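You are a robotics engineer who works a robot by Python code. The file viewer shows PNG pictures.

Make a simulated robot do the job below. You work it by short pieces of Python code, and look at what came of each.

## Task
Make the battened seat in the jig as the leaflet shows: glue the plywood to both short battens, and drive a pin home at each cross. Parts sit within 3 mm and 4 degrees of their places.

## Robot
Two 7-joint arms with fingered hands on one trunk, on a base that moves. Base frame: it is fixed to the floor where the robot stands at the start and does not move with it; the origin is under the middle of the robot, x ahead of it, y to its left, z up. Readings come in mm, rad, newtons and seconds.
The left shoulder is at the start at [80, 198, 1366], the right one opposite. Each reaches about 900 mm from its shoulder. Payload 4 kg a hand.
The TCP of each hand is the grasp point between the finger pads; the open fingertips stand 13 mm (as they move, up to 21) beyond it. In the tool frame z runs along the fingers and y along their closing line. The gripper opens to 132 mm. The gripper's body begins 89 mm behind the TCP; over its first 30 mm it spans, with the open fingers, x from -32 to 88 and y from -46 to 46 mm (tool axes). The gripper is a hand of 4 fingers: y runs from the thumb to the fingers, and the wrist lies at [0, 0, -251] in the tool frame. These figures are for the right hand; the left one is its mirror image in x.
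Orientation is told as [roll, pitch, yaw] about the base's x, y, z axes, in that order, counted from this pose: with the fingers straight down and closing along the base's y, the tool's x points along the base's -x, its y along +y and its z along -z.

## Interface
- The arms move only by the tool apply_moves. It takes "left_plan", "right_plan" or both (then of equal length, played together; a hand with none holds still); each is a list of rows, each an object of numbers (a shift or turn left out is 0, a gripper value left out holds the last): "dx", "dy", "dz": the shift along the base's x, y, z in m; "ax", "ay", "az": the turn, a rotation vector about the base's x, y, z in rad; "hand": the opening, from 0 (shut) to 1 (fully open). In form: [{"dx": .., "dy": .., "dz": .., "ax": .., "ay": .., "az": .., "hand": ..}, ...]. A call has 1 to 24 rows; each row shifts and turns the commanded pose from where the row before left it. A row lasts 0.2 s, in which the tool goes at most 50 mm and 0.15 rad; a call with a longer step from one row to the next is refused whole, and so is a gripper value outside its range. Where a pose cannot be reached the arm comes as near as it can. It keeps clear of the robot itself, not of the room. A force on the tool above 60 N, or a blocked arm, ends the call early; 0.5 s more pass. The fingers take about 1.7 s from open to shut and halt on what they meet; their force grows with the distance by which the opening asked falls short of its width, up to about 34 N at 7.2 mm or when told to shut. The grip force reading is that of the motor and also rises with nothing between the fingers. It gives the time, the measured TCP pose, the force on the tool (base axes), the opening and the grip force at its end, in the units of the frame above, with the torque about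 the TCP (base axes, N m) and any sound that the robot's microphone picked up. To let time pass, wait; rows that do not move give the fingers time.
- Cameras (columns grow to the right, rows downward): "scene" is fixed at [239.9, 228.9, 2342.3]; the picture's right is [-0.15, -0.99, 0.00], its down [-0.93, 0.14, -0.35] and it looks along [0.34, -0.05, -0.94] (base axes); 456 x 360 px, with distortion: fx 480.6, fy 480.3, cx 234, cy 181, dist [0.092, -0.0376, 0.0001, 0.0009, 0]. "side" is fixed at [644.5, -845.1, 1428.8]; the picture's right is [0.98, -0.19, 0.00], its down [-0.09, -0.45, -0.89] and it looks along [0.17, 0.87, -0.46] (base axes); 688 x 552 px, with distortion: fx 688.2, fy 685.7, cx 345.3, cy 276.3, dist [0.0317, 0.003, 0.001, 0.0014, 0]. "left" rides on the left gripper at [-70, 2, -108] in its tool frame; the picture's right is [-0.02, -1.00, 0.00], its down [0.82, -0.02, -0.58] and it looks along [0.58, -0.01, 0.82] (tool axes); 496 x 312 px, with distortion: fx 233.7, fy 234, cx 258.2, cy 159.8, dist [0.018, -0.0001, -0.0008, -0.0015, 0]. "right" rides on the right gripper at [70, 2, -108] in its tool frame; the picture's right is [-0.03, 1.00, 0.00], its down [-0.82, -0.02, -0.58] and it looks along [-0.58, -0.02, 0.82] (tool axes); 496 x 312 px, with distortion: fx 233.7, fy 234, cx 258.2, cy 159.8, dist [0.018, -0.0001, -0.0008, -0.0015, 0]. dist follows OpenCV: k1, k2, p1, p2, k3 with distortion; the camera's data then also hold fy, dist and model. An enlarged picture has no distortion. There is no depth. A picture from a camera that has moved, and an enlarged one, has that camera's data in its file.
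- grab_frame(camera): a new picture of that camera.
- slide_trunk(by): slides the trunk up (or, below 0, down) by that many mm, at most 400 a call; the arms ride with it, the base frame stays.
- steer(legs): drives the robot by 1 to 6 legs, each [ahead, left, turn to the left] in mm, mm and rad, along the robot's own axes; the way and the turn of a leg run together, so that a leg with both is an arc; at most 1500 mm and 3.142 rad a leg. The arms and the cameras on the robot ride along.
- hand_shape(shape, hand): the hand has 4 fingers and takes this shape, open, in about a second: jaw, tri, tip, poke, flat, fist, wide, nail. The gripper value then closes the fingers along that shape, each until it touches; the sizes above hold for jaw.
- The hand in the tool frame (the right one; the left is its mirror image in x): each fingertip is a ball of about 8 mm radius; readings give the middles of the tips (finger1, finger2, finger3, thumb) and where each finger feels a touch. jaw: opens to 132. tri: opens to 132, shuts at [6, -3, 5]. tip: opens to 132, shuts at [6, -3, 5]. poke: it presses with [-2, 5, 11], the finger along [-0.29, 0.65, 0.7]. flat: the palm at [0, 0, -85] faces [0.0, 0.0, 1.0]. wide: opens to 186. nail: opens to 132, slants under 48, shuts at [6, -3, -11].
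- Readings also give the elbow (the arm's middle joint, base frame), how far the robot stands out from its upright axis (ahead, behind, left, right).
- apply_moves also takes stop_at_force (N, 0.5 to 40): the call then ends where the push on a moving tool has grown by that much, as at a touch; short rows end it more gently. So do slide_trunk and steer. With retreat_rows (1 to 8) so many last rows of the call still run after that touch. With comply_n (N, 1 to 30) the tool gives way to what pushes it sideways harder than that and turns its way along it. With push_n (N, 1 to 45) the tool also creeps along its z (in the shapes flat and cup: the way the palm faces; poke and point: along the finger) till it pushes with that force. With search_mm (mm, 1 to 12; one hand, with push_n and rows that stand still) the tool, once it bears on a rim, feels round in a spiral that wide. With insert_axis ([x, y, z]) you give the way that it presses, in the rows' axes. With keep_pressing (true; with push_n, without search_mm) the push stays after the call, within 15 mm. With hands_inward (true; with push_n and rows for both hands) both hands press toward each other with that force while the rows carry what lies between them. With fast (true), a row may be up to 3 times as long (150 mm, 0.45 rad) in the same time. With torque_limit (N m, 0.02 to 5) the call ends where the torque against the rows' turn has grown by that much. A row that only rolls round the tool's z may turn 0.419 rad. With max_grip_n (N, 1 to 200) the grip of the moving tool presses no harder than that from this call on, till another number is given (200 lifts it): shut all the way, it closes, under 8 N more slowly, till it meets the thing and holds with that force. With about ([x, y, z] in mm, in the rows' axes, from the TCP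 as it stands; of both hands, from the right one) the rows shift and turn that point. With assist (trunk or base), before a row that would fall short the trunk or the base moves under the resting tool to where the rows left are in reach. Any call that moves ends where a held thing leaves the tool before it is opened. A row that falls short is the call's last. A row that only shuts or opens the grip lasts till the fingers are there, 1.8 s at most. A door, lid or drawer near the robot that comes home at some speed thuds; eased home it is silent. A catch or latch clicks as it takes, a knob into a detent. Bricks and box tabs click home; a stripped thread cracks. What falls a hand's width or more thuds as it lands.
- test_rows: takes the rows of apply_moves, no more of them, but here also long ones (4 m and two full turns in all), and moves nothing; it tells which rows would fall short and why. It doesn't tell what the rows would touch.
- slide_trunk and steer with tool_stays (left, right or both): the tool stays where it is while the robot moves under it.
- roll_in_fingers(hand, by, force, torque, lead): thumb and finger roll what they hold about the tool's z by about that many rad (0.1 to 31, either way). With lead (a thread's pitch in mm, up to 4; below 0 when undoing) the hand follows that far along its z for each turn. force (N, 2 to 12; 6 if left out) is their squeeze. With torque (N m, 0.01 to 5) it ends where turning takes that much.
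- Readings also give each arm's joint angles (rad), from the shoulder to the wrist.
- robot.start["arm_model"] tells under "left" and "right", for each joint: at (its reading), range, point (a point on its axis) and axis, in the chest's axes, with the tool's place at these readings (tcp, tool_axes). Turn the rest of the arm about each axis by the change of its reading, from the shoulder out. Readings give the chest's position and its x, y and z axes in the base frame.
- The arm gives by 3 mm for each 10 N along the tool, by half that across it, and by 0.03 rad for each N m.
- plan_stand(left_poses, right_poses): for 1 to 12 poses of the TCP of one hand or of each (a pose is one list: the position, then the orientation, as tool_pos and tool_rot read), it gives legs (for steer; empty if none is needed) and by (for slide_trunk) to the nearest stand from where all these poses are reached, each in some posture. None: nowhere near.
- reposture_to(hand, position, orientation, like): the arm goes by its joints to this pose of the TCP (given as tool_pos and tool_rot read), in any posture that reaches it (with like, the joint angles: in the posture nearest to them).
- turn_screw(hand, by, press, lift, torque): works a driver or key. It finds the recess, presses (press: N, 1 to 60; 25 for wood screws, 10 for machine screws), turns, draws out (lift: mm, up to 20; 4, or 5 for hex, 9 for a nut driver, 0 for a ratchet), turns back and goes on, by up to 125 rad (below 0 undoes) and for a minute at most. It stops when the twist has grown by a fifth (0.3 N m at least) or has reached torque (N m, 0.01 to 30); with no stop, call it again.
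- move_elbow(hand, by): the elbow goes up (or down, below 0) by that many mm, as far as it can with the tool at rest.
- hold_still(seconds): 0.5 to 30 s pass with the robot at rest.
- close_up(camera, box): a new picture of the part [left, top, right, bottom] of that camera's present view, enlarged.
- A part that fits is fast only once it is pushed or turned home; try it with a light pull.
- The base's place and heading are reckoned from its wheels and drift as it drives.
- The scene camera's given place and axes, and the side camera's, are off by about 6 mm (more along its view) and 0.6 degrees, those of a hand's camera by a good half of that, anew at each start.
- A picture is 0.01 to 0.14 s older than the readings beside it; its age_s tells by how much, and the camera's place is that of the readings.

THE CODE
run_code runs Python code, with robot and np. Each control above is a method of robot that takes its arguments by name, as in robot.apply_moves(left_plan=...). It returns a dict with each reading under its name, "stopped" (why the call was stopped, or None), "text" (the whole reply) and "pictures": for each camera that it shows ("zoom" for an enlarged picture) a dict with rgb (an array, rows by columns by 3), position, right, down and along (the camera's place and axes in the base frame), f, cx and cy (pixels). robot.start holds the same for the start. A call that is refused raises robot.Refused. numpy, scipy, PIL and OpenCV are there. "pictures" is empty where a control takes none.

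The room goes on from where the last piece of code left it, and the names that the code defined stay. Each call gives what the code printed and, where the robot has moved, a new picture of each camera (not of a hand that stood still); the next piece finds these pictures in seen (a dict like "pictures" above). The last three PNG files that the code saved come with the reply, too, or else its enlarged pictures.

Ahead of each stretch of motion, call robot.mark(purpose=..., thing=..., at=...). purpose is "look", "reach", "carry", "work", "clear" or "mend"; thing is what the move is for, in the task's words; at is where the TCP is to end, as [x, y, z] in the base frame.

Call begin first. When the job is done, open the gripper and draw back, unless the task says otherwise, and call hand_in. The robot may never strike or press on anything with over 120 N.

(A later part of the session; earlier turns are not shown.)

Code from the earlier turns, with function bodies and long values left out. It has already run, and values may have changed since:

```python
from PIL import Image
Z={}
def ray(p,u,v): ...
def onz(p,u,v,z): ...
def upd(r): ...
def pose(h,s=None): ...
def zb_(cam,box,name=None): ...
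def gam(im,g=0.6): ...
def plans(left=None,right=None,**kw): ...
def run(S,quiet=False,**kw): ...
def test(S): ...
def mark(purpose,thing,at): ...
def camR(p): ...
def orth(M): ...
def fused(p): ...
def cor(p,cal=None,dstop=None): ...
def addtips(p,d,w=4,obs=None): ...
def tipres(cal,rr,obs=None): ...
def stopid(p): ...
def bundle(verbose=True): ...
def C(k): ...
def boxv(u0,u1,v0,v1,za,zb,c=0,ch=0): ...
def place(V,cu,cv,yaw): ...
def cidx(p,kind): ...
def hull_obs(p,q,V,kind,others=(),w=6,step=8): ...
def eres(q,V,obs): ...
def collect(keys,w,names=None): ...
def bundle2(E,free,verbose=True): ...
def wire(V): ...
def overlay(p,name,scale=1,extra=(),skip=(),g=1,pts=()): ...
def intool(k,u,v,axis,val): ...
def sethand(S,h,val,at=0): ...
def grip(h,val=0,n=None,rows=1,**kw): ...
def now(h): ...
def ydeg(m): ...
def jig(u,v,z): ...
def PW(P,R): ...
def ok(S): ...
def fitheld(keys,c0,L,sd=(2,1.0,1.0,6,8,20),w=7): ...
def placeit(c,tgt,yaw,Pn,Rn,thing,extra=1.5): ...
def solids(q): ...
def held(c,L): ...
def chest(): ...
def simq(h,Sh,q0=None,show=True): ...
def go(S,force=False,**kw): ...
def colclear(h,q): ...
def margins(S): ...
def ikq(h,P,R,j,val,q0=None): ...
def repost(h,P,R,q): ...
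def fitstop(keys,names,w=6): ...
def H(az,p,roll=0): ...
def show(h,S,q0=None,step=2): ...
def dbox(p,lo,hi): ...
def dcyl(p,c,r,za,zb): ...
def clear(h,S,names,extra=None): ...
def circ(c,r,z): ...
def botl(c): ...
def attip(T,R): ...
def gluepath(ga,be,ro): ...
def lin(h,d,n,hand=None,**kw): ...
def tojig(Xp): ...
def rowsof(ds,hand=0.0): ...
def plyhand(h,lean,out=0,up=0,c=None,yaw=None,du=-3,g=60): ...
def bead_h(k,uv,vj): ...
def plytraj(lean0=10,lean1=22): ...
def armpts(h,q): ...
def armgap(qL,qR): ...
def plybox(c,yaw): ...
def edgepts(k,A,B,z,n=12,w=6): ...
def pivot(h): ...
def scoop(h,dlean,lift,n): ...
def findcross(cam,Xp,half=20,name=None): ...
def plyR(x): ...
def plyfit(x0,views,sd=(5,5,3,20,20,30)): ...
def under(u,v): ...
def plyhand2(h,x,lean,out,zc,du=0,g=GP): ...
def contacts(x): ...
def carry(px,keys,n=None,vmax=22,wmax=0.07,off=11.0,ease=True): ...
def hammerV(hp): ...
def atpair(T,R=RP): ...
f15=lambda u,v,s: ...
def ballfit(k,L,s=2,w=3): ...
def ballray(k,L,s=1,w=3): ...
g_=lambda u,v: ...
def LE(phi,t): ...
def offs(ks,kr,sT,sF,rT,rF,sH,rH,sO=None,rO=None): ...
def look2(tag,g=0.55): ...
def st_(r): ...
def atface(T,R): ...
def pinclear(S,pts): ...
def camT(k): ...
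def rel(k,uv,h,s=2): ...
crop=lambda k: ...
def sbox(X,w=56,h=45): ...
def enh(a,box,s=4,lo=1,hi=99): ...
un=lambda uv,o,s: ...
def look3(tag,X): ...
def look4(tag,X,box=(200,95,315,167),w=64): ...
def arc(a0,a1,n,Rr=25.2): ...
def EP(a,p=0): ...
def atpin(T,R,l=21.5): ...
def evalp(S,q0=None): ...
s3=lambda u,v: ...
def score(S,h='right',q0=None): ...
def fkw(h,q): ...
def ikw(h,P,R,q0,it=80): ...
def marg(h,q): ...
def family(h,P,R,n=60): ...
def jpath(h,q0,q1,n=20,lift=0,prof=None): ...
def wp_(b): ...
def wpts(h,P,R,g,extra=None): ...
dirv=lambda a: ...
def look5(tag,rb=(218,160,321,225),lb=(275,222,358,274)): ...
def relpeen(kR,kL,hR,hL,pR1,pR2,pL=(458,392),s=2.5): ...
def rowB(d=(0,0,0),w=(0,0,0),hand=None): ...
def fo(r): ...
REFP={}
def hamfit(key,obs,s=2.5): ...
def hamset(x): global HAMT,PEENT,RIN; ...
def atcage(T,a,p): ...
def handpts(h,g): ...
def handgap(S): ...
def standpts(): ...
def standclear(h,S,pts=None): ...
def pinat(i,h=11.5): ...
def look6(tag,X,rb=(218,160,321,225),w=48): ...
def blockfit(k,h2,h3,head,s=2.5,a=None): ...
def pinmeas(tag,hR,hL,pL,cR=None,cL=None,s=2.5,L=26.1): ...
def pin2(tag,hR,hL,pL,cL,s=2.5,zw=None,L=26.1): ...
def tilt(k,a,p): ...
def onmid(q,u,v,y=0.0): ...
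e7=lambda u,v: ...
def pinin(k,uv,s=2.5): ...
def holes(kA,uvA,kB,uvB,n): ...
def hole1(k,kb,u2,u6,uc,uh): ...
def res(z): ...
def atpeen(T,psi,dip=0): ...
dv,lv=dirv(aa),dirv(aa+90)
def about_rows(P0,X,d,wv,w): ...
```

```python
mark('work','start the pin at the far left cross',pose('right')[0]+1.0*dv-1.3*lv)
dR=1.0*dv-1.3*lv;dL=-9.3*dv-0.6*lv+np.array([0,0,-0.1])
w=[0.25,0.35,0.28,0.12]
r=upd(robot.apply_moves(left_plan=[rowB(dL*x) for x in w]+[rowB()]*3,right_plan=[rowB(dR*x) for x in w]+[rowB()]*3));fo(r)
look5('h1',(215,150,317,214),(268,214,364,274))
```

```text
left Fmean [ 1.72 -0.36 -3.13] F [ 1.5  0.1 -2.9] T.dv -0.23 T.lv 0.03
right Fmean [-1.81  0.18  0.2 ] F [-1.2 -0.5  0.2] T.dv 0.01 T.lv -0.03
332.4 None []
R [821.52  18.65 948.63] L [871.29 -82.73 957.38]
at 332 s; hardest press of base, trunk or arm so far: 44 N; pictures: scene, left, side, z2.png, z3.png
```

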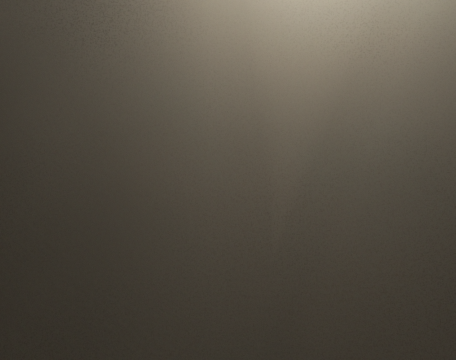

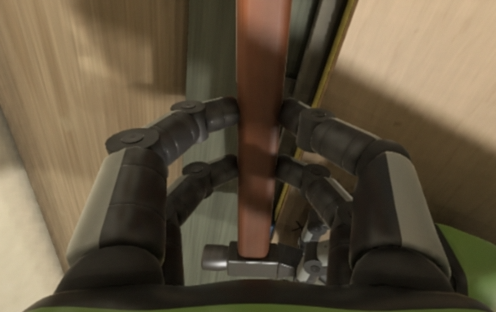

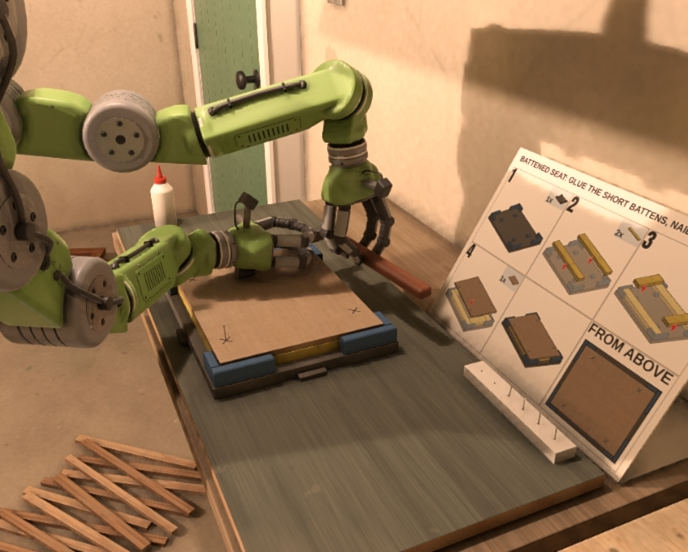

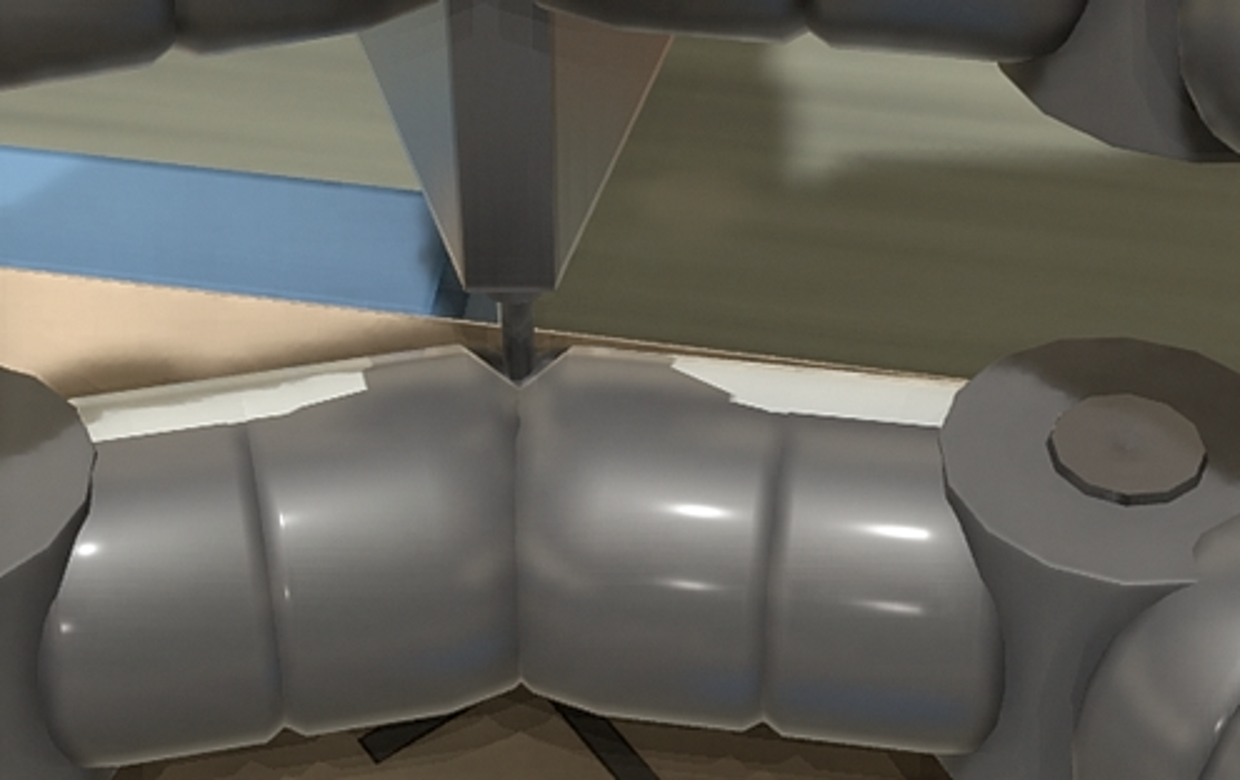

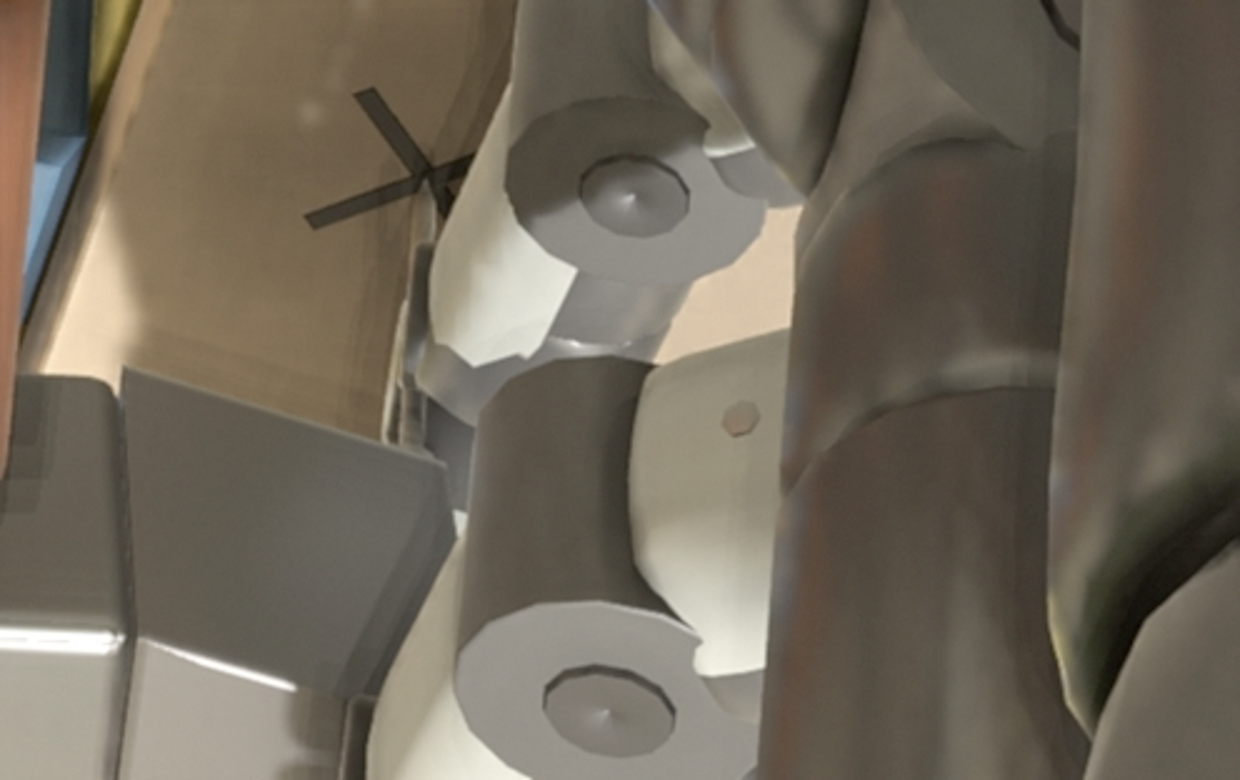

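```python
dL=np.array([0,0,-4.5])-0.3*lv
w=[0.3,0.4,0.3]
r=upd(robot.apply_moves(left_plan=[rowB(dL*x) for x in w]+[rowB()]*3));fo(r)
look5('h2',(215,150,317,214),(268,214,364,274))
```

```text
left Fmean [ 1.27 -0.09 -1.01] F [ 2.1  0.3 -0.1] T.dv -0.00 T.lv 0.10
right Fmean [-1.53  0.1   0.07] F [-1.4 -0.1 -0.3] T.dv 0.05 T.lv -0.02
333.7 None []
R [821.7   18.51 948.35] L [871.39 -82.47 955.09]
at 334 s; hardest press of base, trunk or arm so far: 44 N; pictures: scene, left, side, z2.png, z3.png
```

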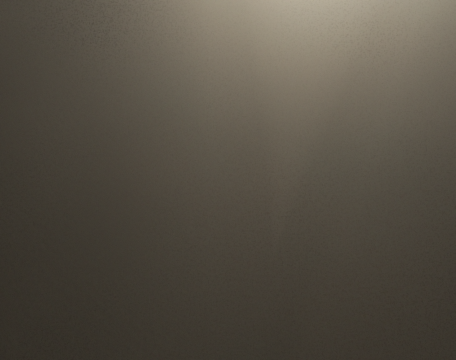

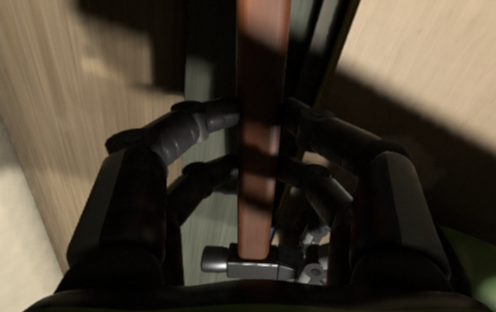

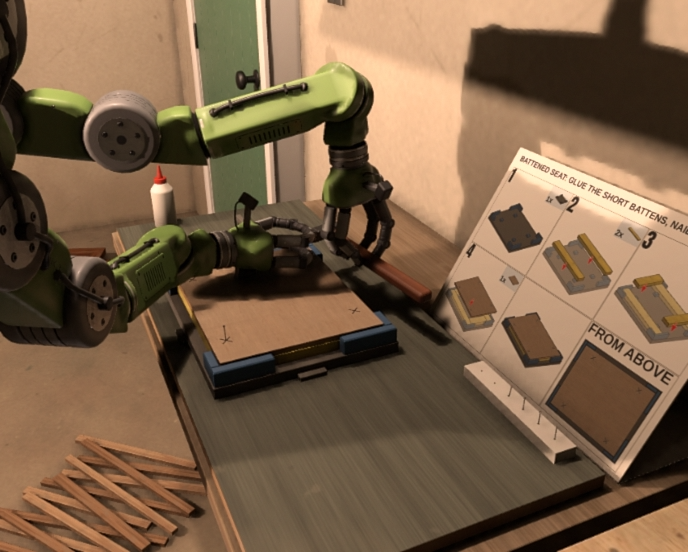

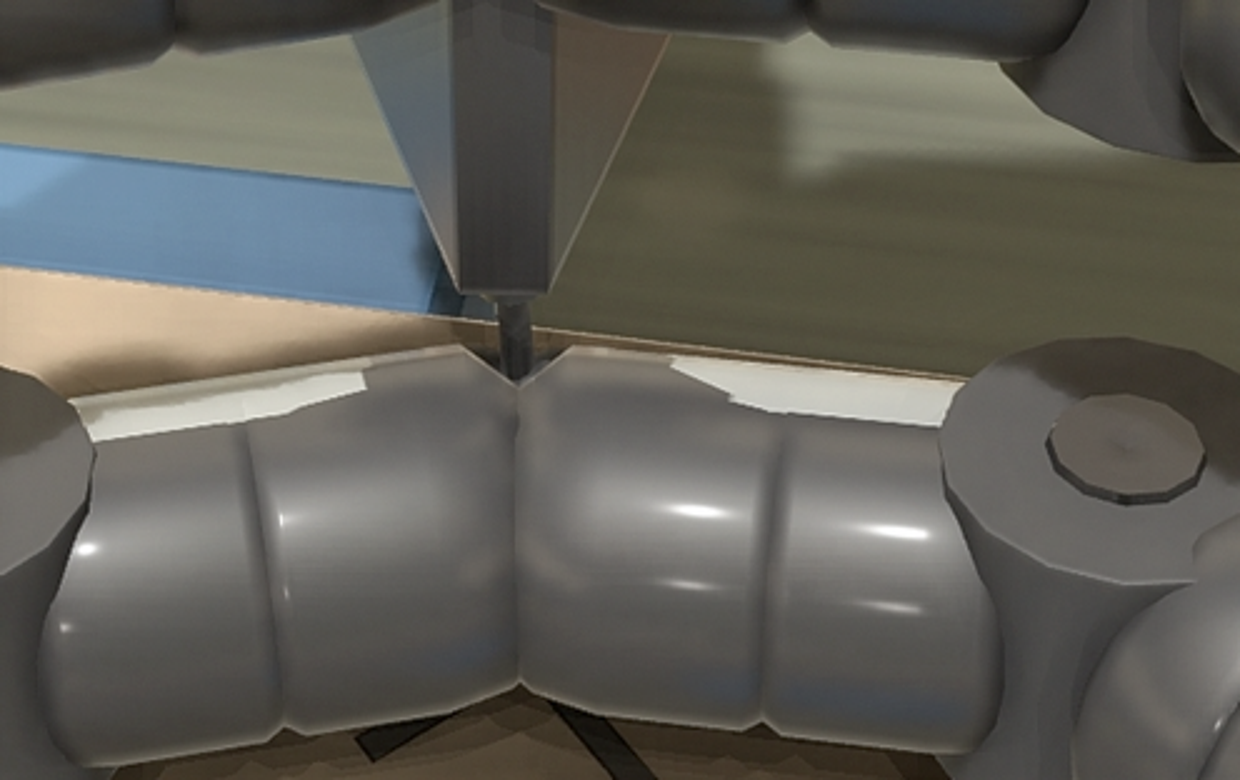

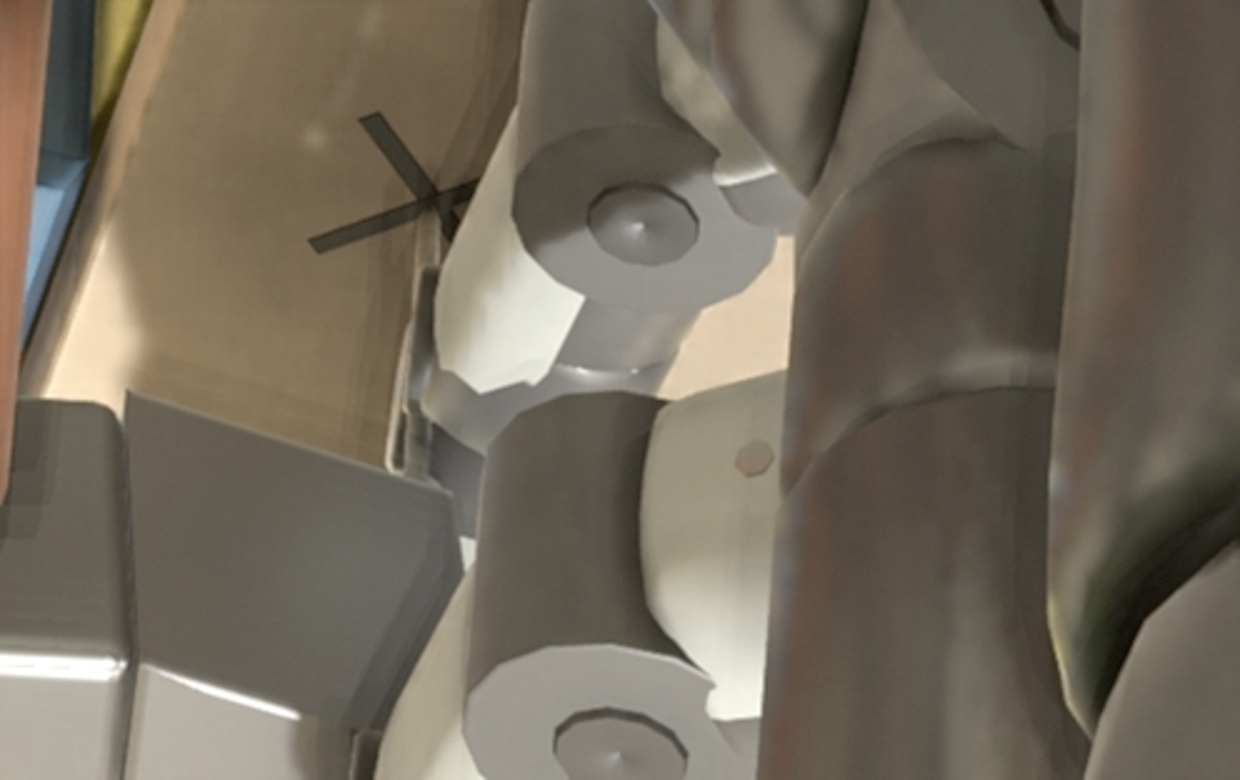

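```python
dL=np.array([0,0,-3.5]);dR=np.array([0,0,1.3])
r=upd(robot.apply_moves(left_plan=[rowB(dL*0.5),rowB(dL*0.5),rowB(),rowB()]+[rowB()]*3,right_plan=[rowB(),rowB(),rowB(dR*0.5),rowB(dR*0.5)]+[rowB()]*3));fo(r)
look5('h3',(215,150,317,214),(268,214,364,274))
```

```text
left Fmean [ 1.28 -0.72  0.68] F [ 0.6 -1.2  0.5] T.dv 0.20 T.lv 0.15
right Fmean [-1.26  0.97 -1.9 ] F [-0.8  0.9 -1.7] T.dv 0.01 T.lv -0.01
335.2 None []
R [822.55  17.24 948.33] L [870.77 -82.5  951.66]
at 335 s; hardest press of base, trunk or arm so far: 44 N; pictures: scene, left, side, z2.png, z3.png
```

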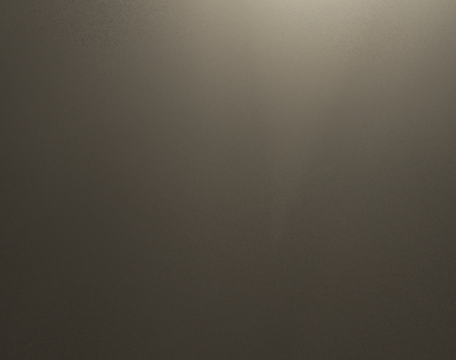

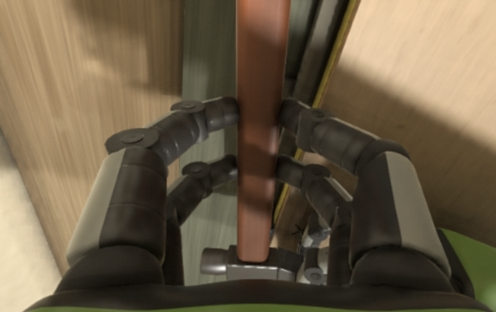

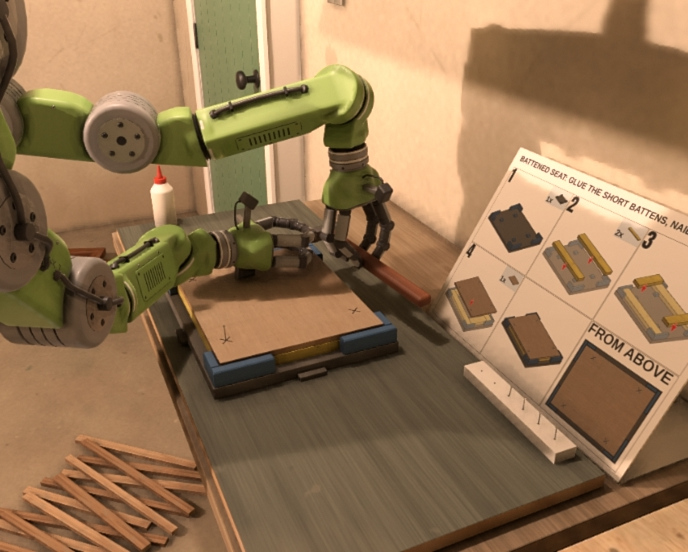

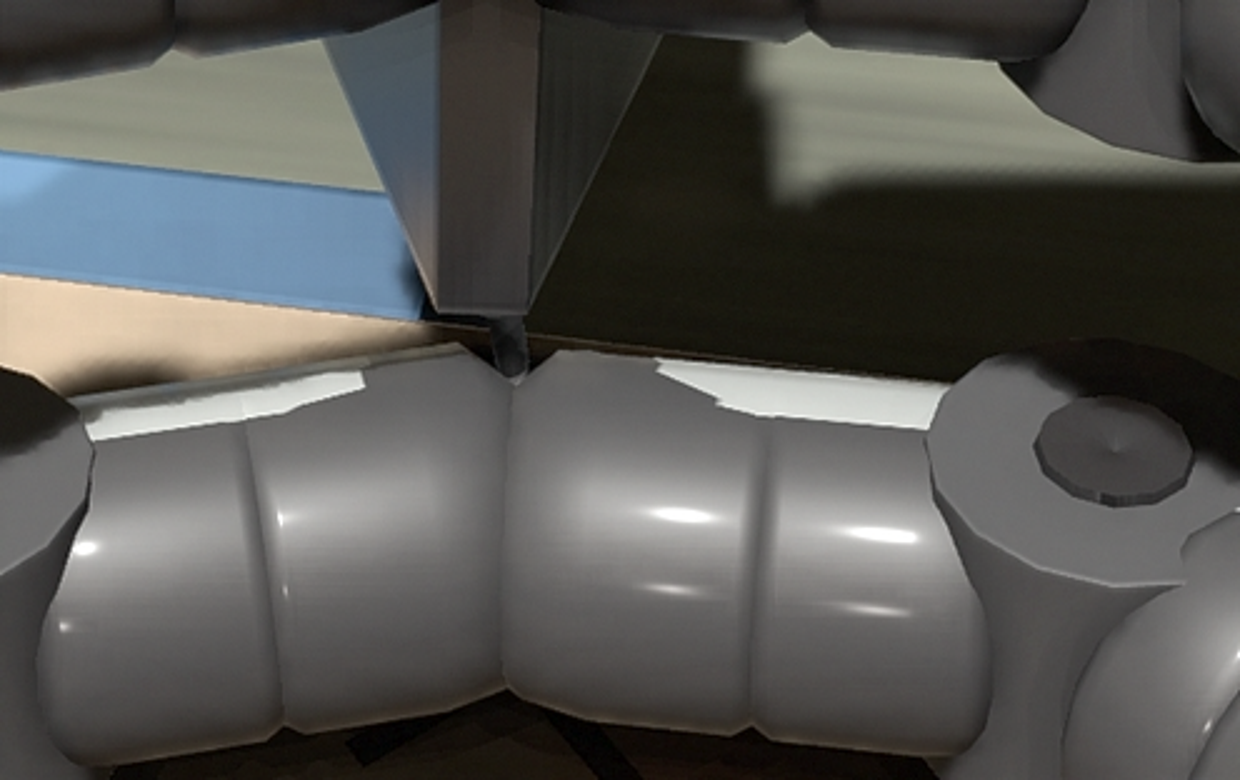

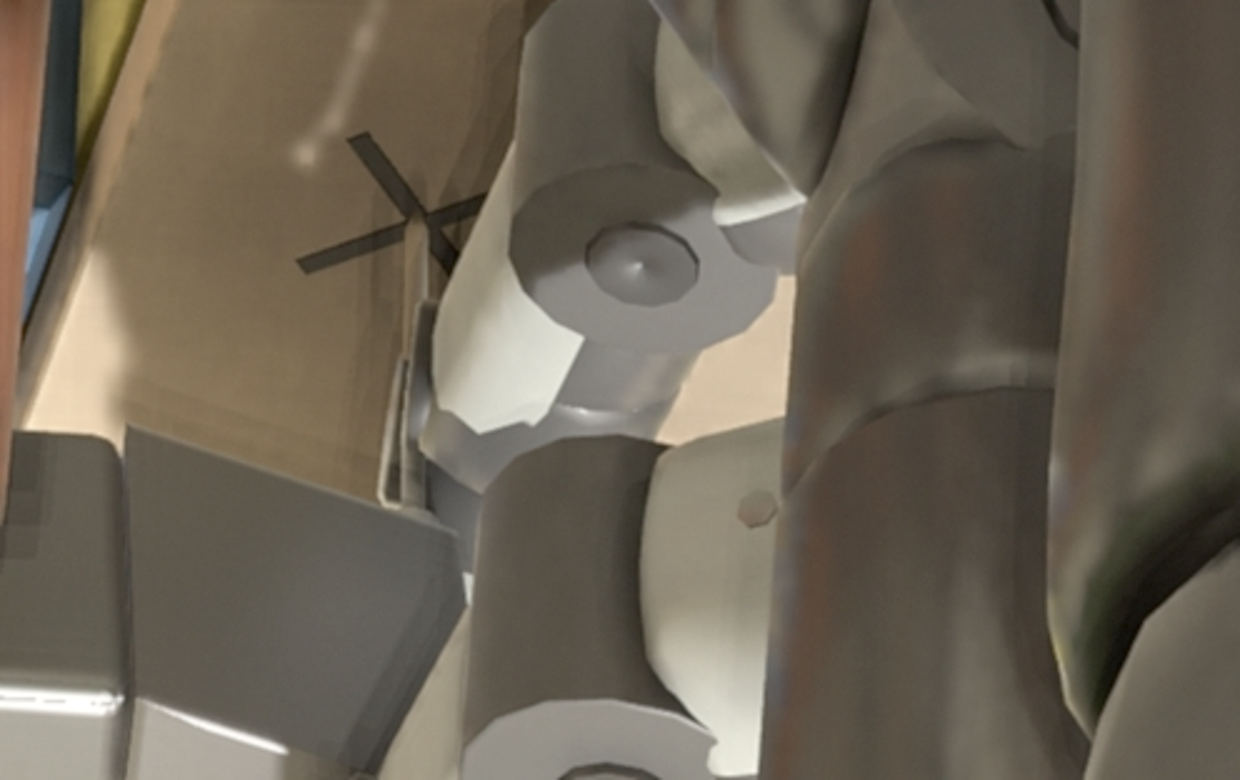

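```python
print(tilt('Rh3',10,8))
for k,pt,sh,sR1,sR2,cL in (('h0',(560,203),(551,450),(522,372),(519,302),(548,184)),('h3',(416,216),(413,500),(513,372),(507,318),(421,221))):
    qr,ql=C('R'+k),C('L'+k)
    def plane(q,a,b):
        o,d1=ray(q,*f15(*a,2.5));o,d2=ray(q,*f15(*b,2.5));n=np.cross(d1,d2);return n/np.linalg.norm(n)
    n1,n2=plane(qr,sR1,sR2),plane(ql,pt,sh);d=np.cross(n1,n2);d/=d[2]
    print(k,'lean along %.1f left %.1f deg'%(np.degrees(d@dv),np.degrees(d@lv)), 'nL',np.round([n2@dv,n2@lv,n2[2]],2))
    print('  point-cross',np.round([(onz(ql,*f15(*pt,2.5),913.6)-onz(ql,*f15(*cL,2.5),913.6))@a for a in(dv,lv)],2))
Z['Rh3b']=zb_('right',[240,162,274,190]);Image.fromarray(gam(Z['Rh3b']['rgb'],0.5)).resize((1020,840),Image.BICUBIC).save('z2.png')
Z['Lh3b']=zb_('left',[285,226,320,262]);Image.fromarray(gam(Z['Lh3b']['rgb'],0.7)).resize((875,900),Image.BICUBIC).save('z3.png')
print(Z['Rh3b']['rgb'].shape,Z['Lh3b']['rgb'].shape);st_(r)
```

```text
[0.34 0.24 0.1 ]
h0 lean along 6.8 left 0.1 deg nL [ 0.99  0.12 -0.12]
  point-cross [-1.13  1.8 ]
h3 lean along 3.3 left 2.6 deg nL [ 0.99  0.11 -0.06]
  point-cross [ 0.41 -0.46]
(312, 496, 3) (312, 496, 3)
335.2 gap 0.1 grip 5.3 [[18.2, 4.8, -10.8], [-18.0, 4.7, -11.9], [-18.2, -4.8, -10.3], [17.6, -5.0, -11.2]] [None, [-16.5, -1.0, -5.0], [-17.8, 0.7, -4.1], None]
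at 335 s; hardest press of base, trunk or arm so far: 44 N; pictures: z2.png, z3.png
```

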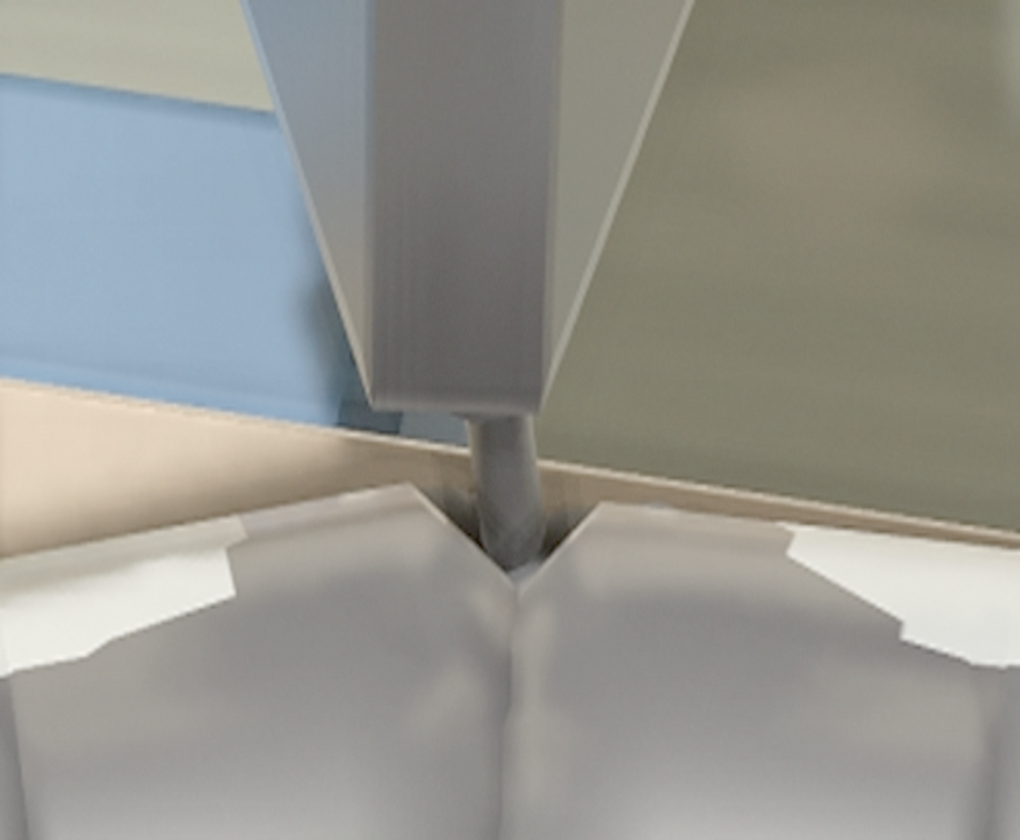

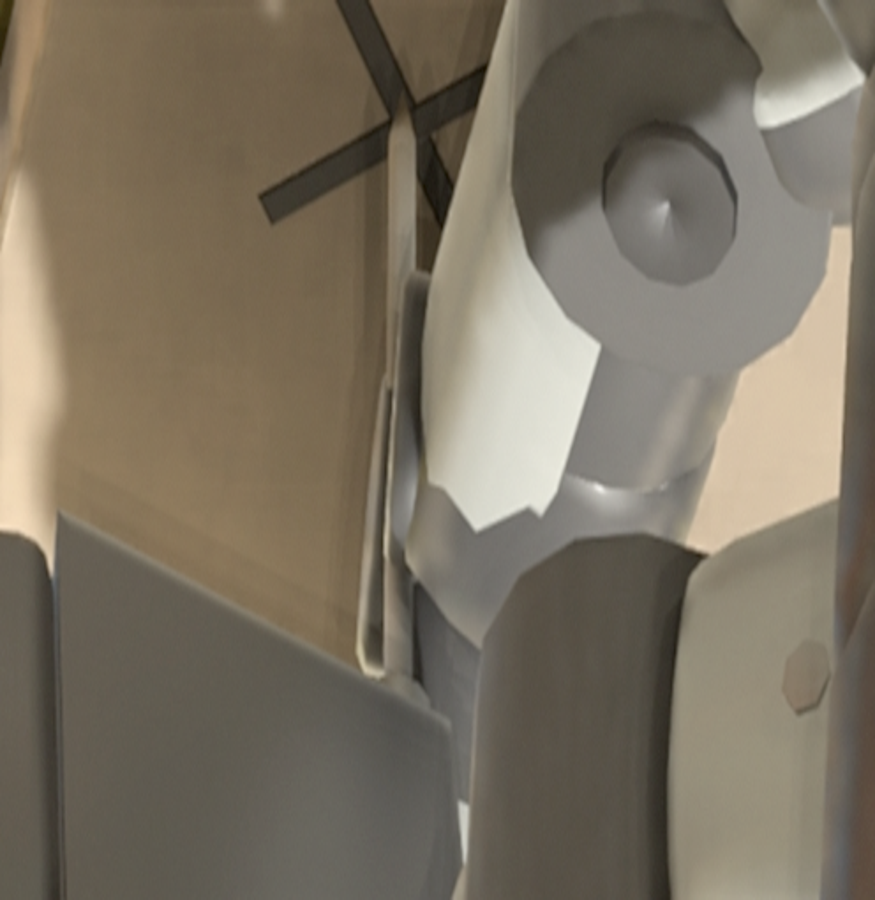

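```python
up=np.array([0,0,6.0])
r=upd(robot.apply_moves(left_plan=[rowB(up*0.5-0.2*lv),rowB(up*0.5-0.3*lv),rowB(-0.5*dv),rowB(-0.3*dv)]+[rowB()]*3));fo(r);st_(r)
look5('h4',(215,150,317,214),(268,214,364,274))
```

```text
left Fmean [ 0.93  0.53 -2.01] F [ 1.6  0.1 -1.2] T.dv -0.10 T.lv 0.05
right Fmean [-0.86 -0.65 -0.18] F [-0.9 -0.8 -1.3] T.dv 0.01 T.lv -0.01
336.9 None []
336.9 gap 0.1 grip 5.1 [[18.2, 4.8, -10.8], [-18.0, 4.7, -11.9], [-18.2, -4.8, -10.3], [17.6, -5.0, -11.2]] [None, None, [-18.4, -0.3, -4.3], None]
R [822.32  16.94 949.03] L [870.17 -82.86 956.52]
at 337 s; hardest press of base, trunk or arm so far: 44 N; pictures: scene, left, side, z2.png, z3.png
```

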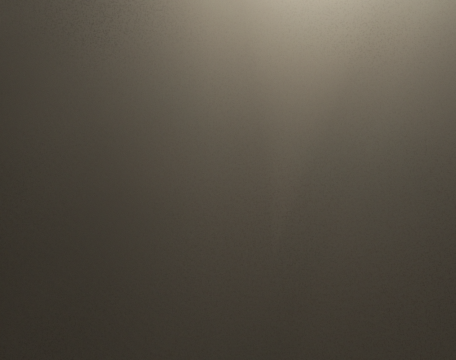

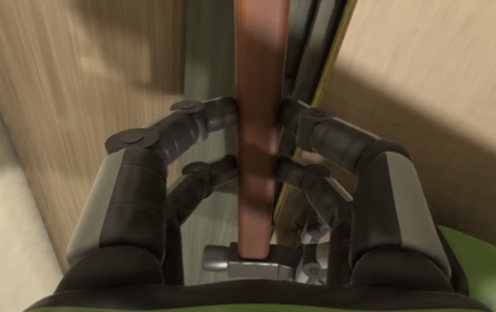

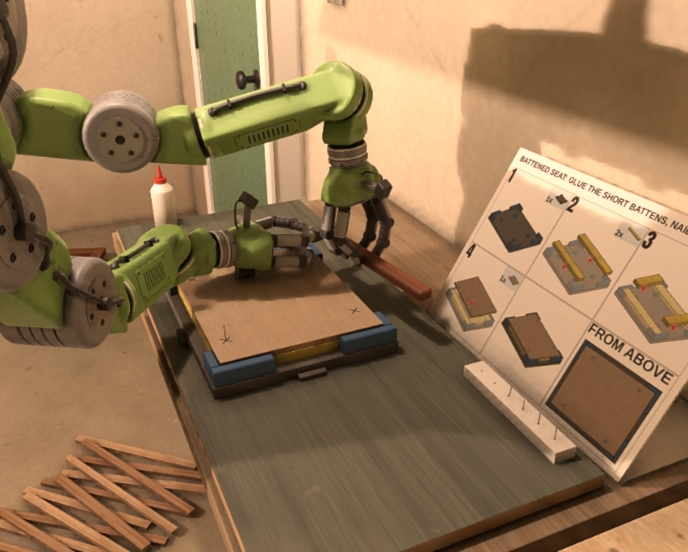

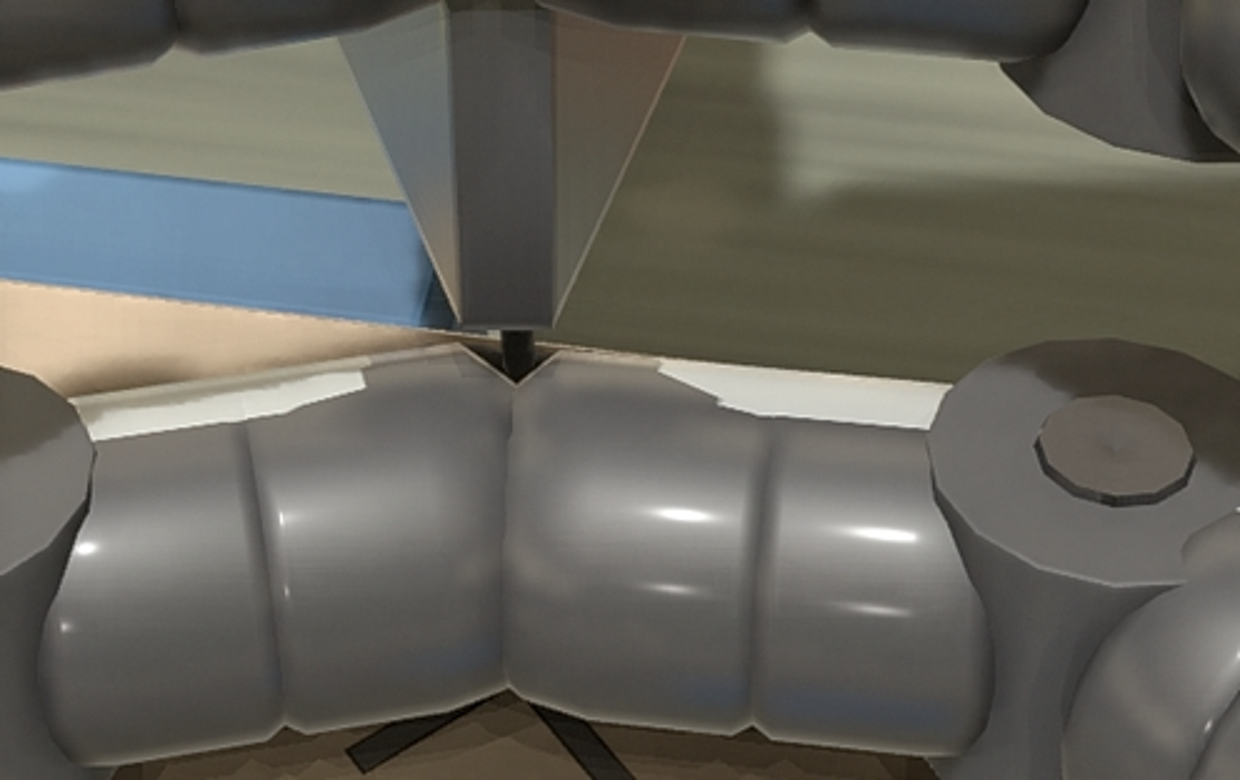

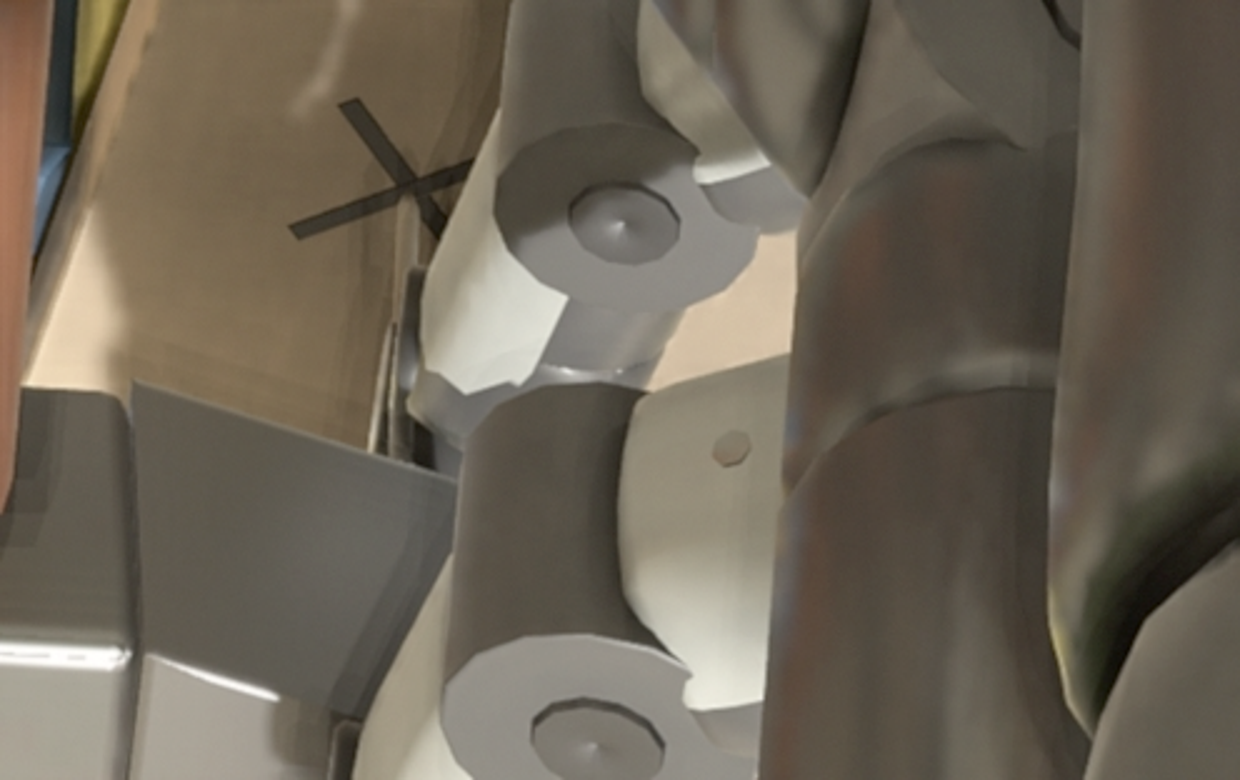

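```python
def lean(k,pt,sh,sR1,sR2,cL,zw=913.6):
    qr,ql=C('R'+k),C('L'+k)
    def plane(q,a,b):
        o,d1=ray(q,*f15(*a,2.5));o,d2=ray(q,*f15(*b,2.5));n=np.cross(d1,d2);return n/np.linalg.norm(n)
    n1,n2=plane(qr,sR1,sR2),plane(ql,pt,sh);d=np.cross(n1,n2);d/=d[2]
    print(k,'lean along %.1f left %.1f deg'%(np.degrees(d@dv),np.degrees(d@lv)),'| along if no side lean %.1f'%np.degrees(-n2[2]/(n2@dv)),'point-cross',np.round([(onz(ql,*f15(*pt,2.5),zw)-onz(ql,*f15(*cL,2.5),zw))@a for a in(dv,lv)],2))
lean('h4',(408,193),(399,450),(520,372),(518,332),(413,186))
dR=np.array([0,0,-4.5])-0.3*lv;dL=np.array([0,0,-1.0])
w=[0.3,0.3,0.25,0.15]
r=upd(robot.apply_moves(left_plan=[rowB(dL*x) for x in w]+[rowB()]*3,right_plan=[rowB(dR*x) for x in w]+[rowB()]*3));fo(r);st_(r)
look5('h5',(215,150,317,214),(268,214,364,274))
```

```text
h4 lean along 4.3 left 0.3 deg | along if no side lean 4.3 point-cross [0.28 0.76]
left Fmean [ 0.7   1.37 -1.99] F [ 1.1  0.8 -1.9] T.dv -0.11 T.lv 0.04
right Fmean [-0.71 -1.08  5.01] F [-0.3 -0.8  4.5] T.dv -0.00 T.lv 0.02
338.5 None []
338.5 gap 0.1 grip 4.9 [[18.2, 4.8, -10.8], [-18.0, 4.7, -11.9], [-18.2, -4.8, -10.3], [18.2, -6.4, -10.4]] [None, None, [-18.3, -0.8, -3.9], None]
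R [822.28  17.26 946.8 ] L [870.19 -83.31 955.08]
at 339 s; hardest press of base, trunk or arm so far: 44 N; pictures: scene, side, z2.png, z3.png
```

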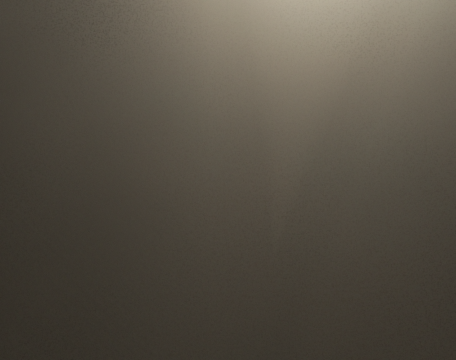

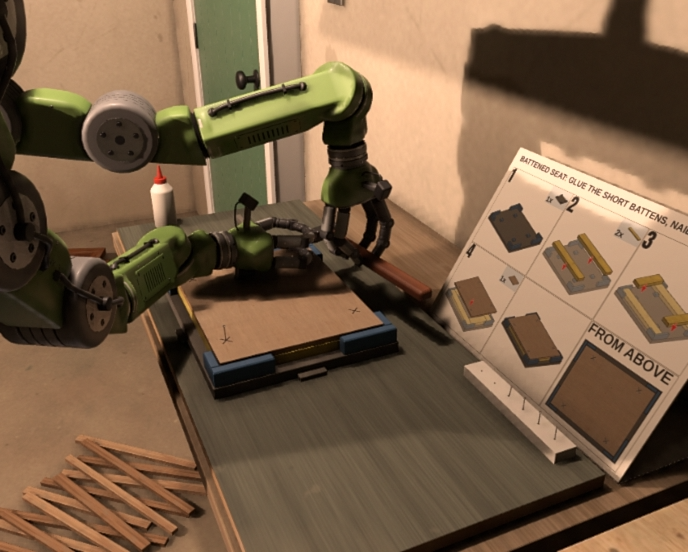

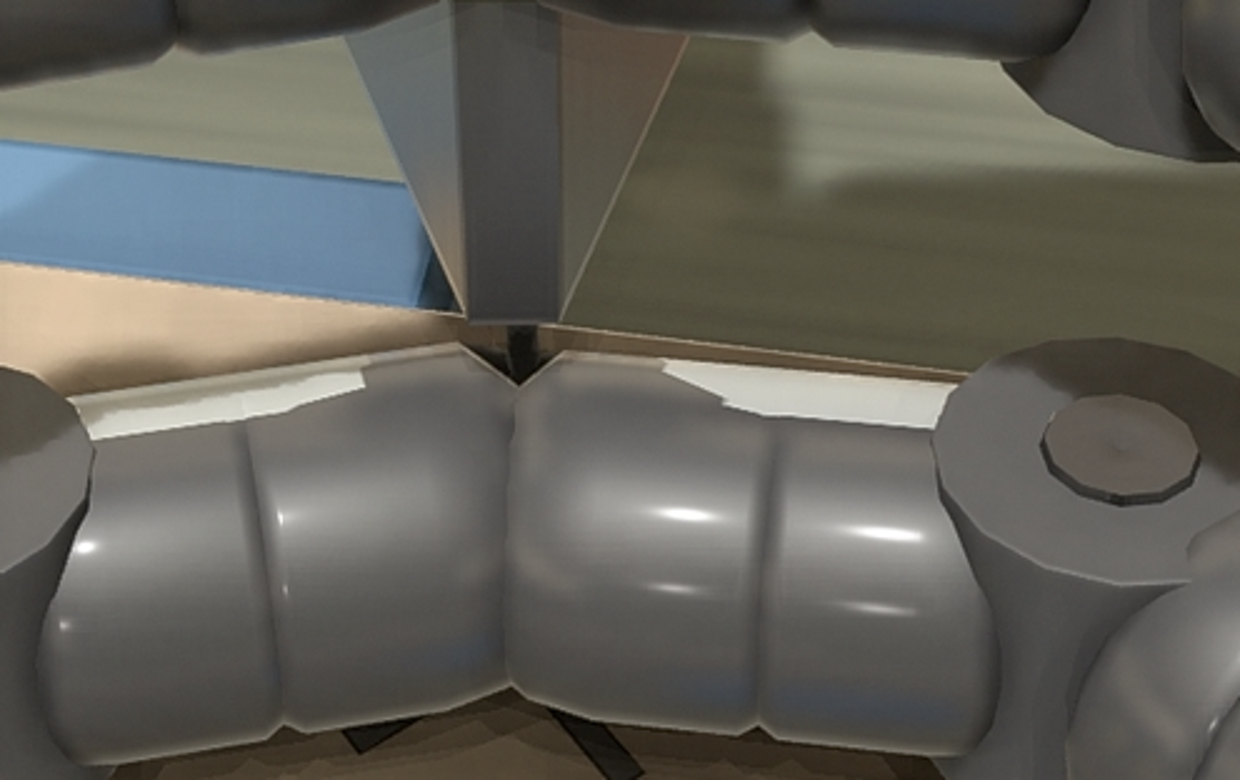

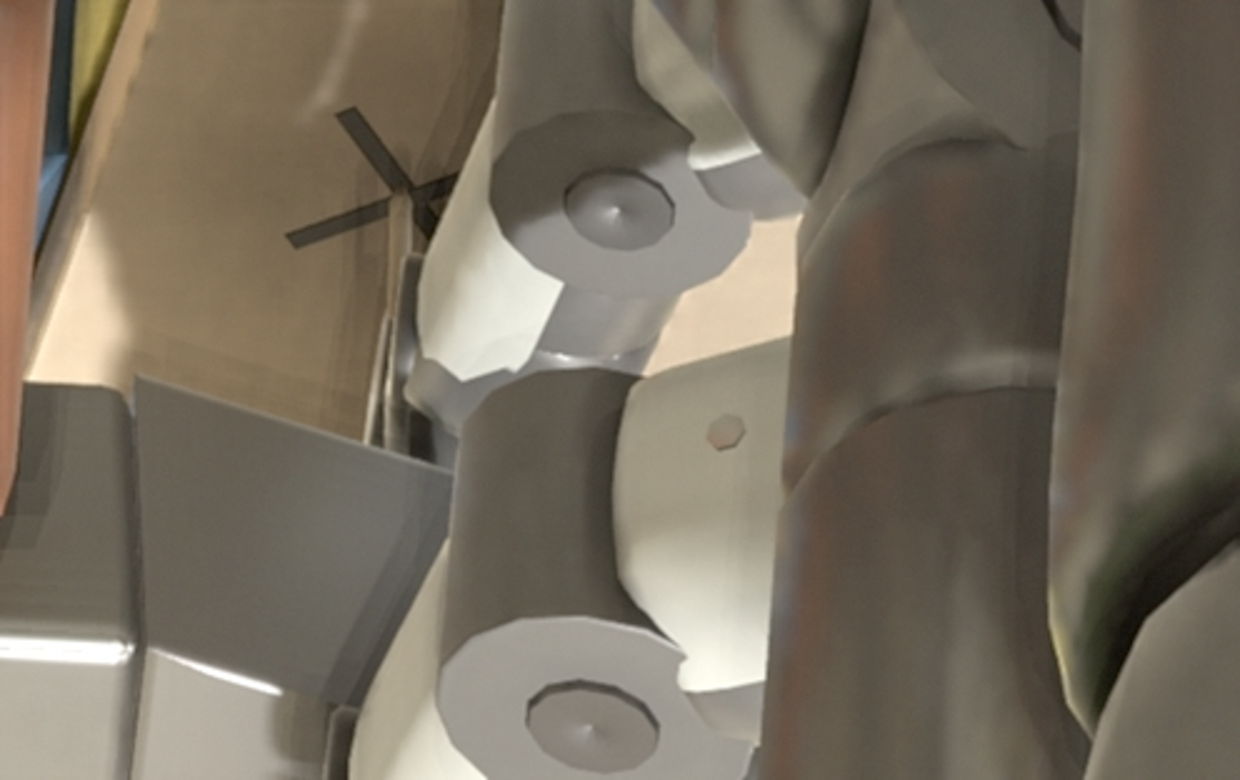

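```python
lean('h5',(401,192),(396,445),(525,370),(521,328),(408,195))
CUM={'R':np.array([0,0,-4.5])-0.3*lv,'L':np.array([0,0,-1.0])}
def press(dz,dl=0,da=0,Lz=0,Ll=0,La=0,w=(0.2,0.3,0.3,0.2)):
    dR=np.array([0,0,dz])+dl*lv+da*dv;dL=np.array([0,0,Lz])+Ll*lv+La*dv
    r=upd(robot.apply_moves(left_plan=[rowB(dL*x) for x in w]+[rowB()]*3,right_plan=[rowB(dR*x) for x in w]+[rowB()]*3));fo(r);st_(r)
    CUM['R']=CUM['R']+dR;CUM['L']=CUM['L']+dL;return r
r=press(-6.5,-1.1)
look5('h6',(215,150,317,214),(268,214,364,274));print(tilt('Rh6',10,8))
```

```text
h5 lean along 3.4 left 2.1 deg | along if no side lean 3.6 point-cross [ 0.53 -0.24]
left Fmean [ 0.98  1.33 -2.72] F [ 1.2  2.5 -1.6] T.dv -0.14 T.lv 0.03
right Fmean [-2.23 -1.62 16.23] F [-2.4 -1.7 16.6] T.dv -0.06 T.lv 0.13
340.7 None []
340.7 gap 0.1 grip 5.1 [[18.2, 4.8, -10.8], [-18.0, 4.7, -11.9], [-18.3, -4.3, -11.1], [18.2, -6.4, -10.4]] [[14.7, 1.9, -7.0], None, [-16.7, 0.5, -5.9], None]
R [821.87  17.42 946.19] L [869.76 -83.23 956.61]
[ 0.59 -0.12  0.29]
at 341 s; hardest press of base, trunk or arm so far: 44 N; pictures: scene, side, z2.png, z3.png
```

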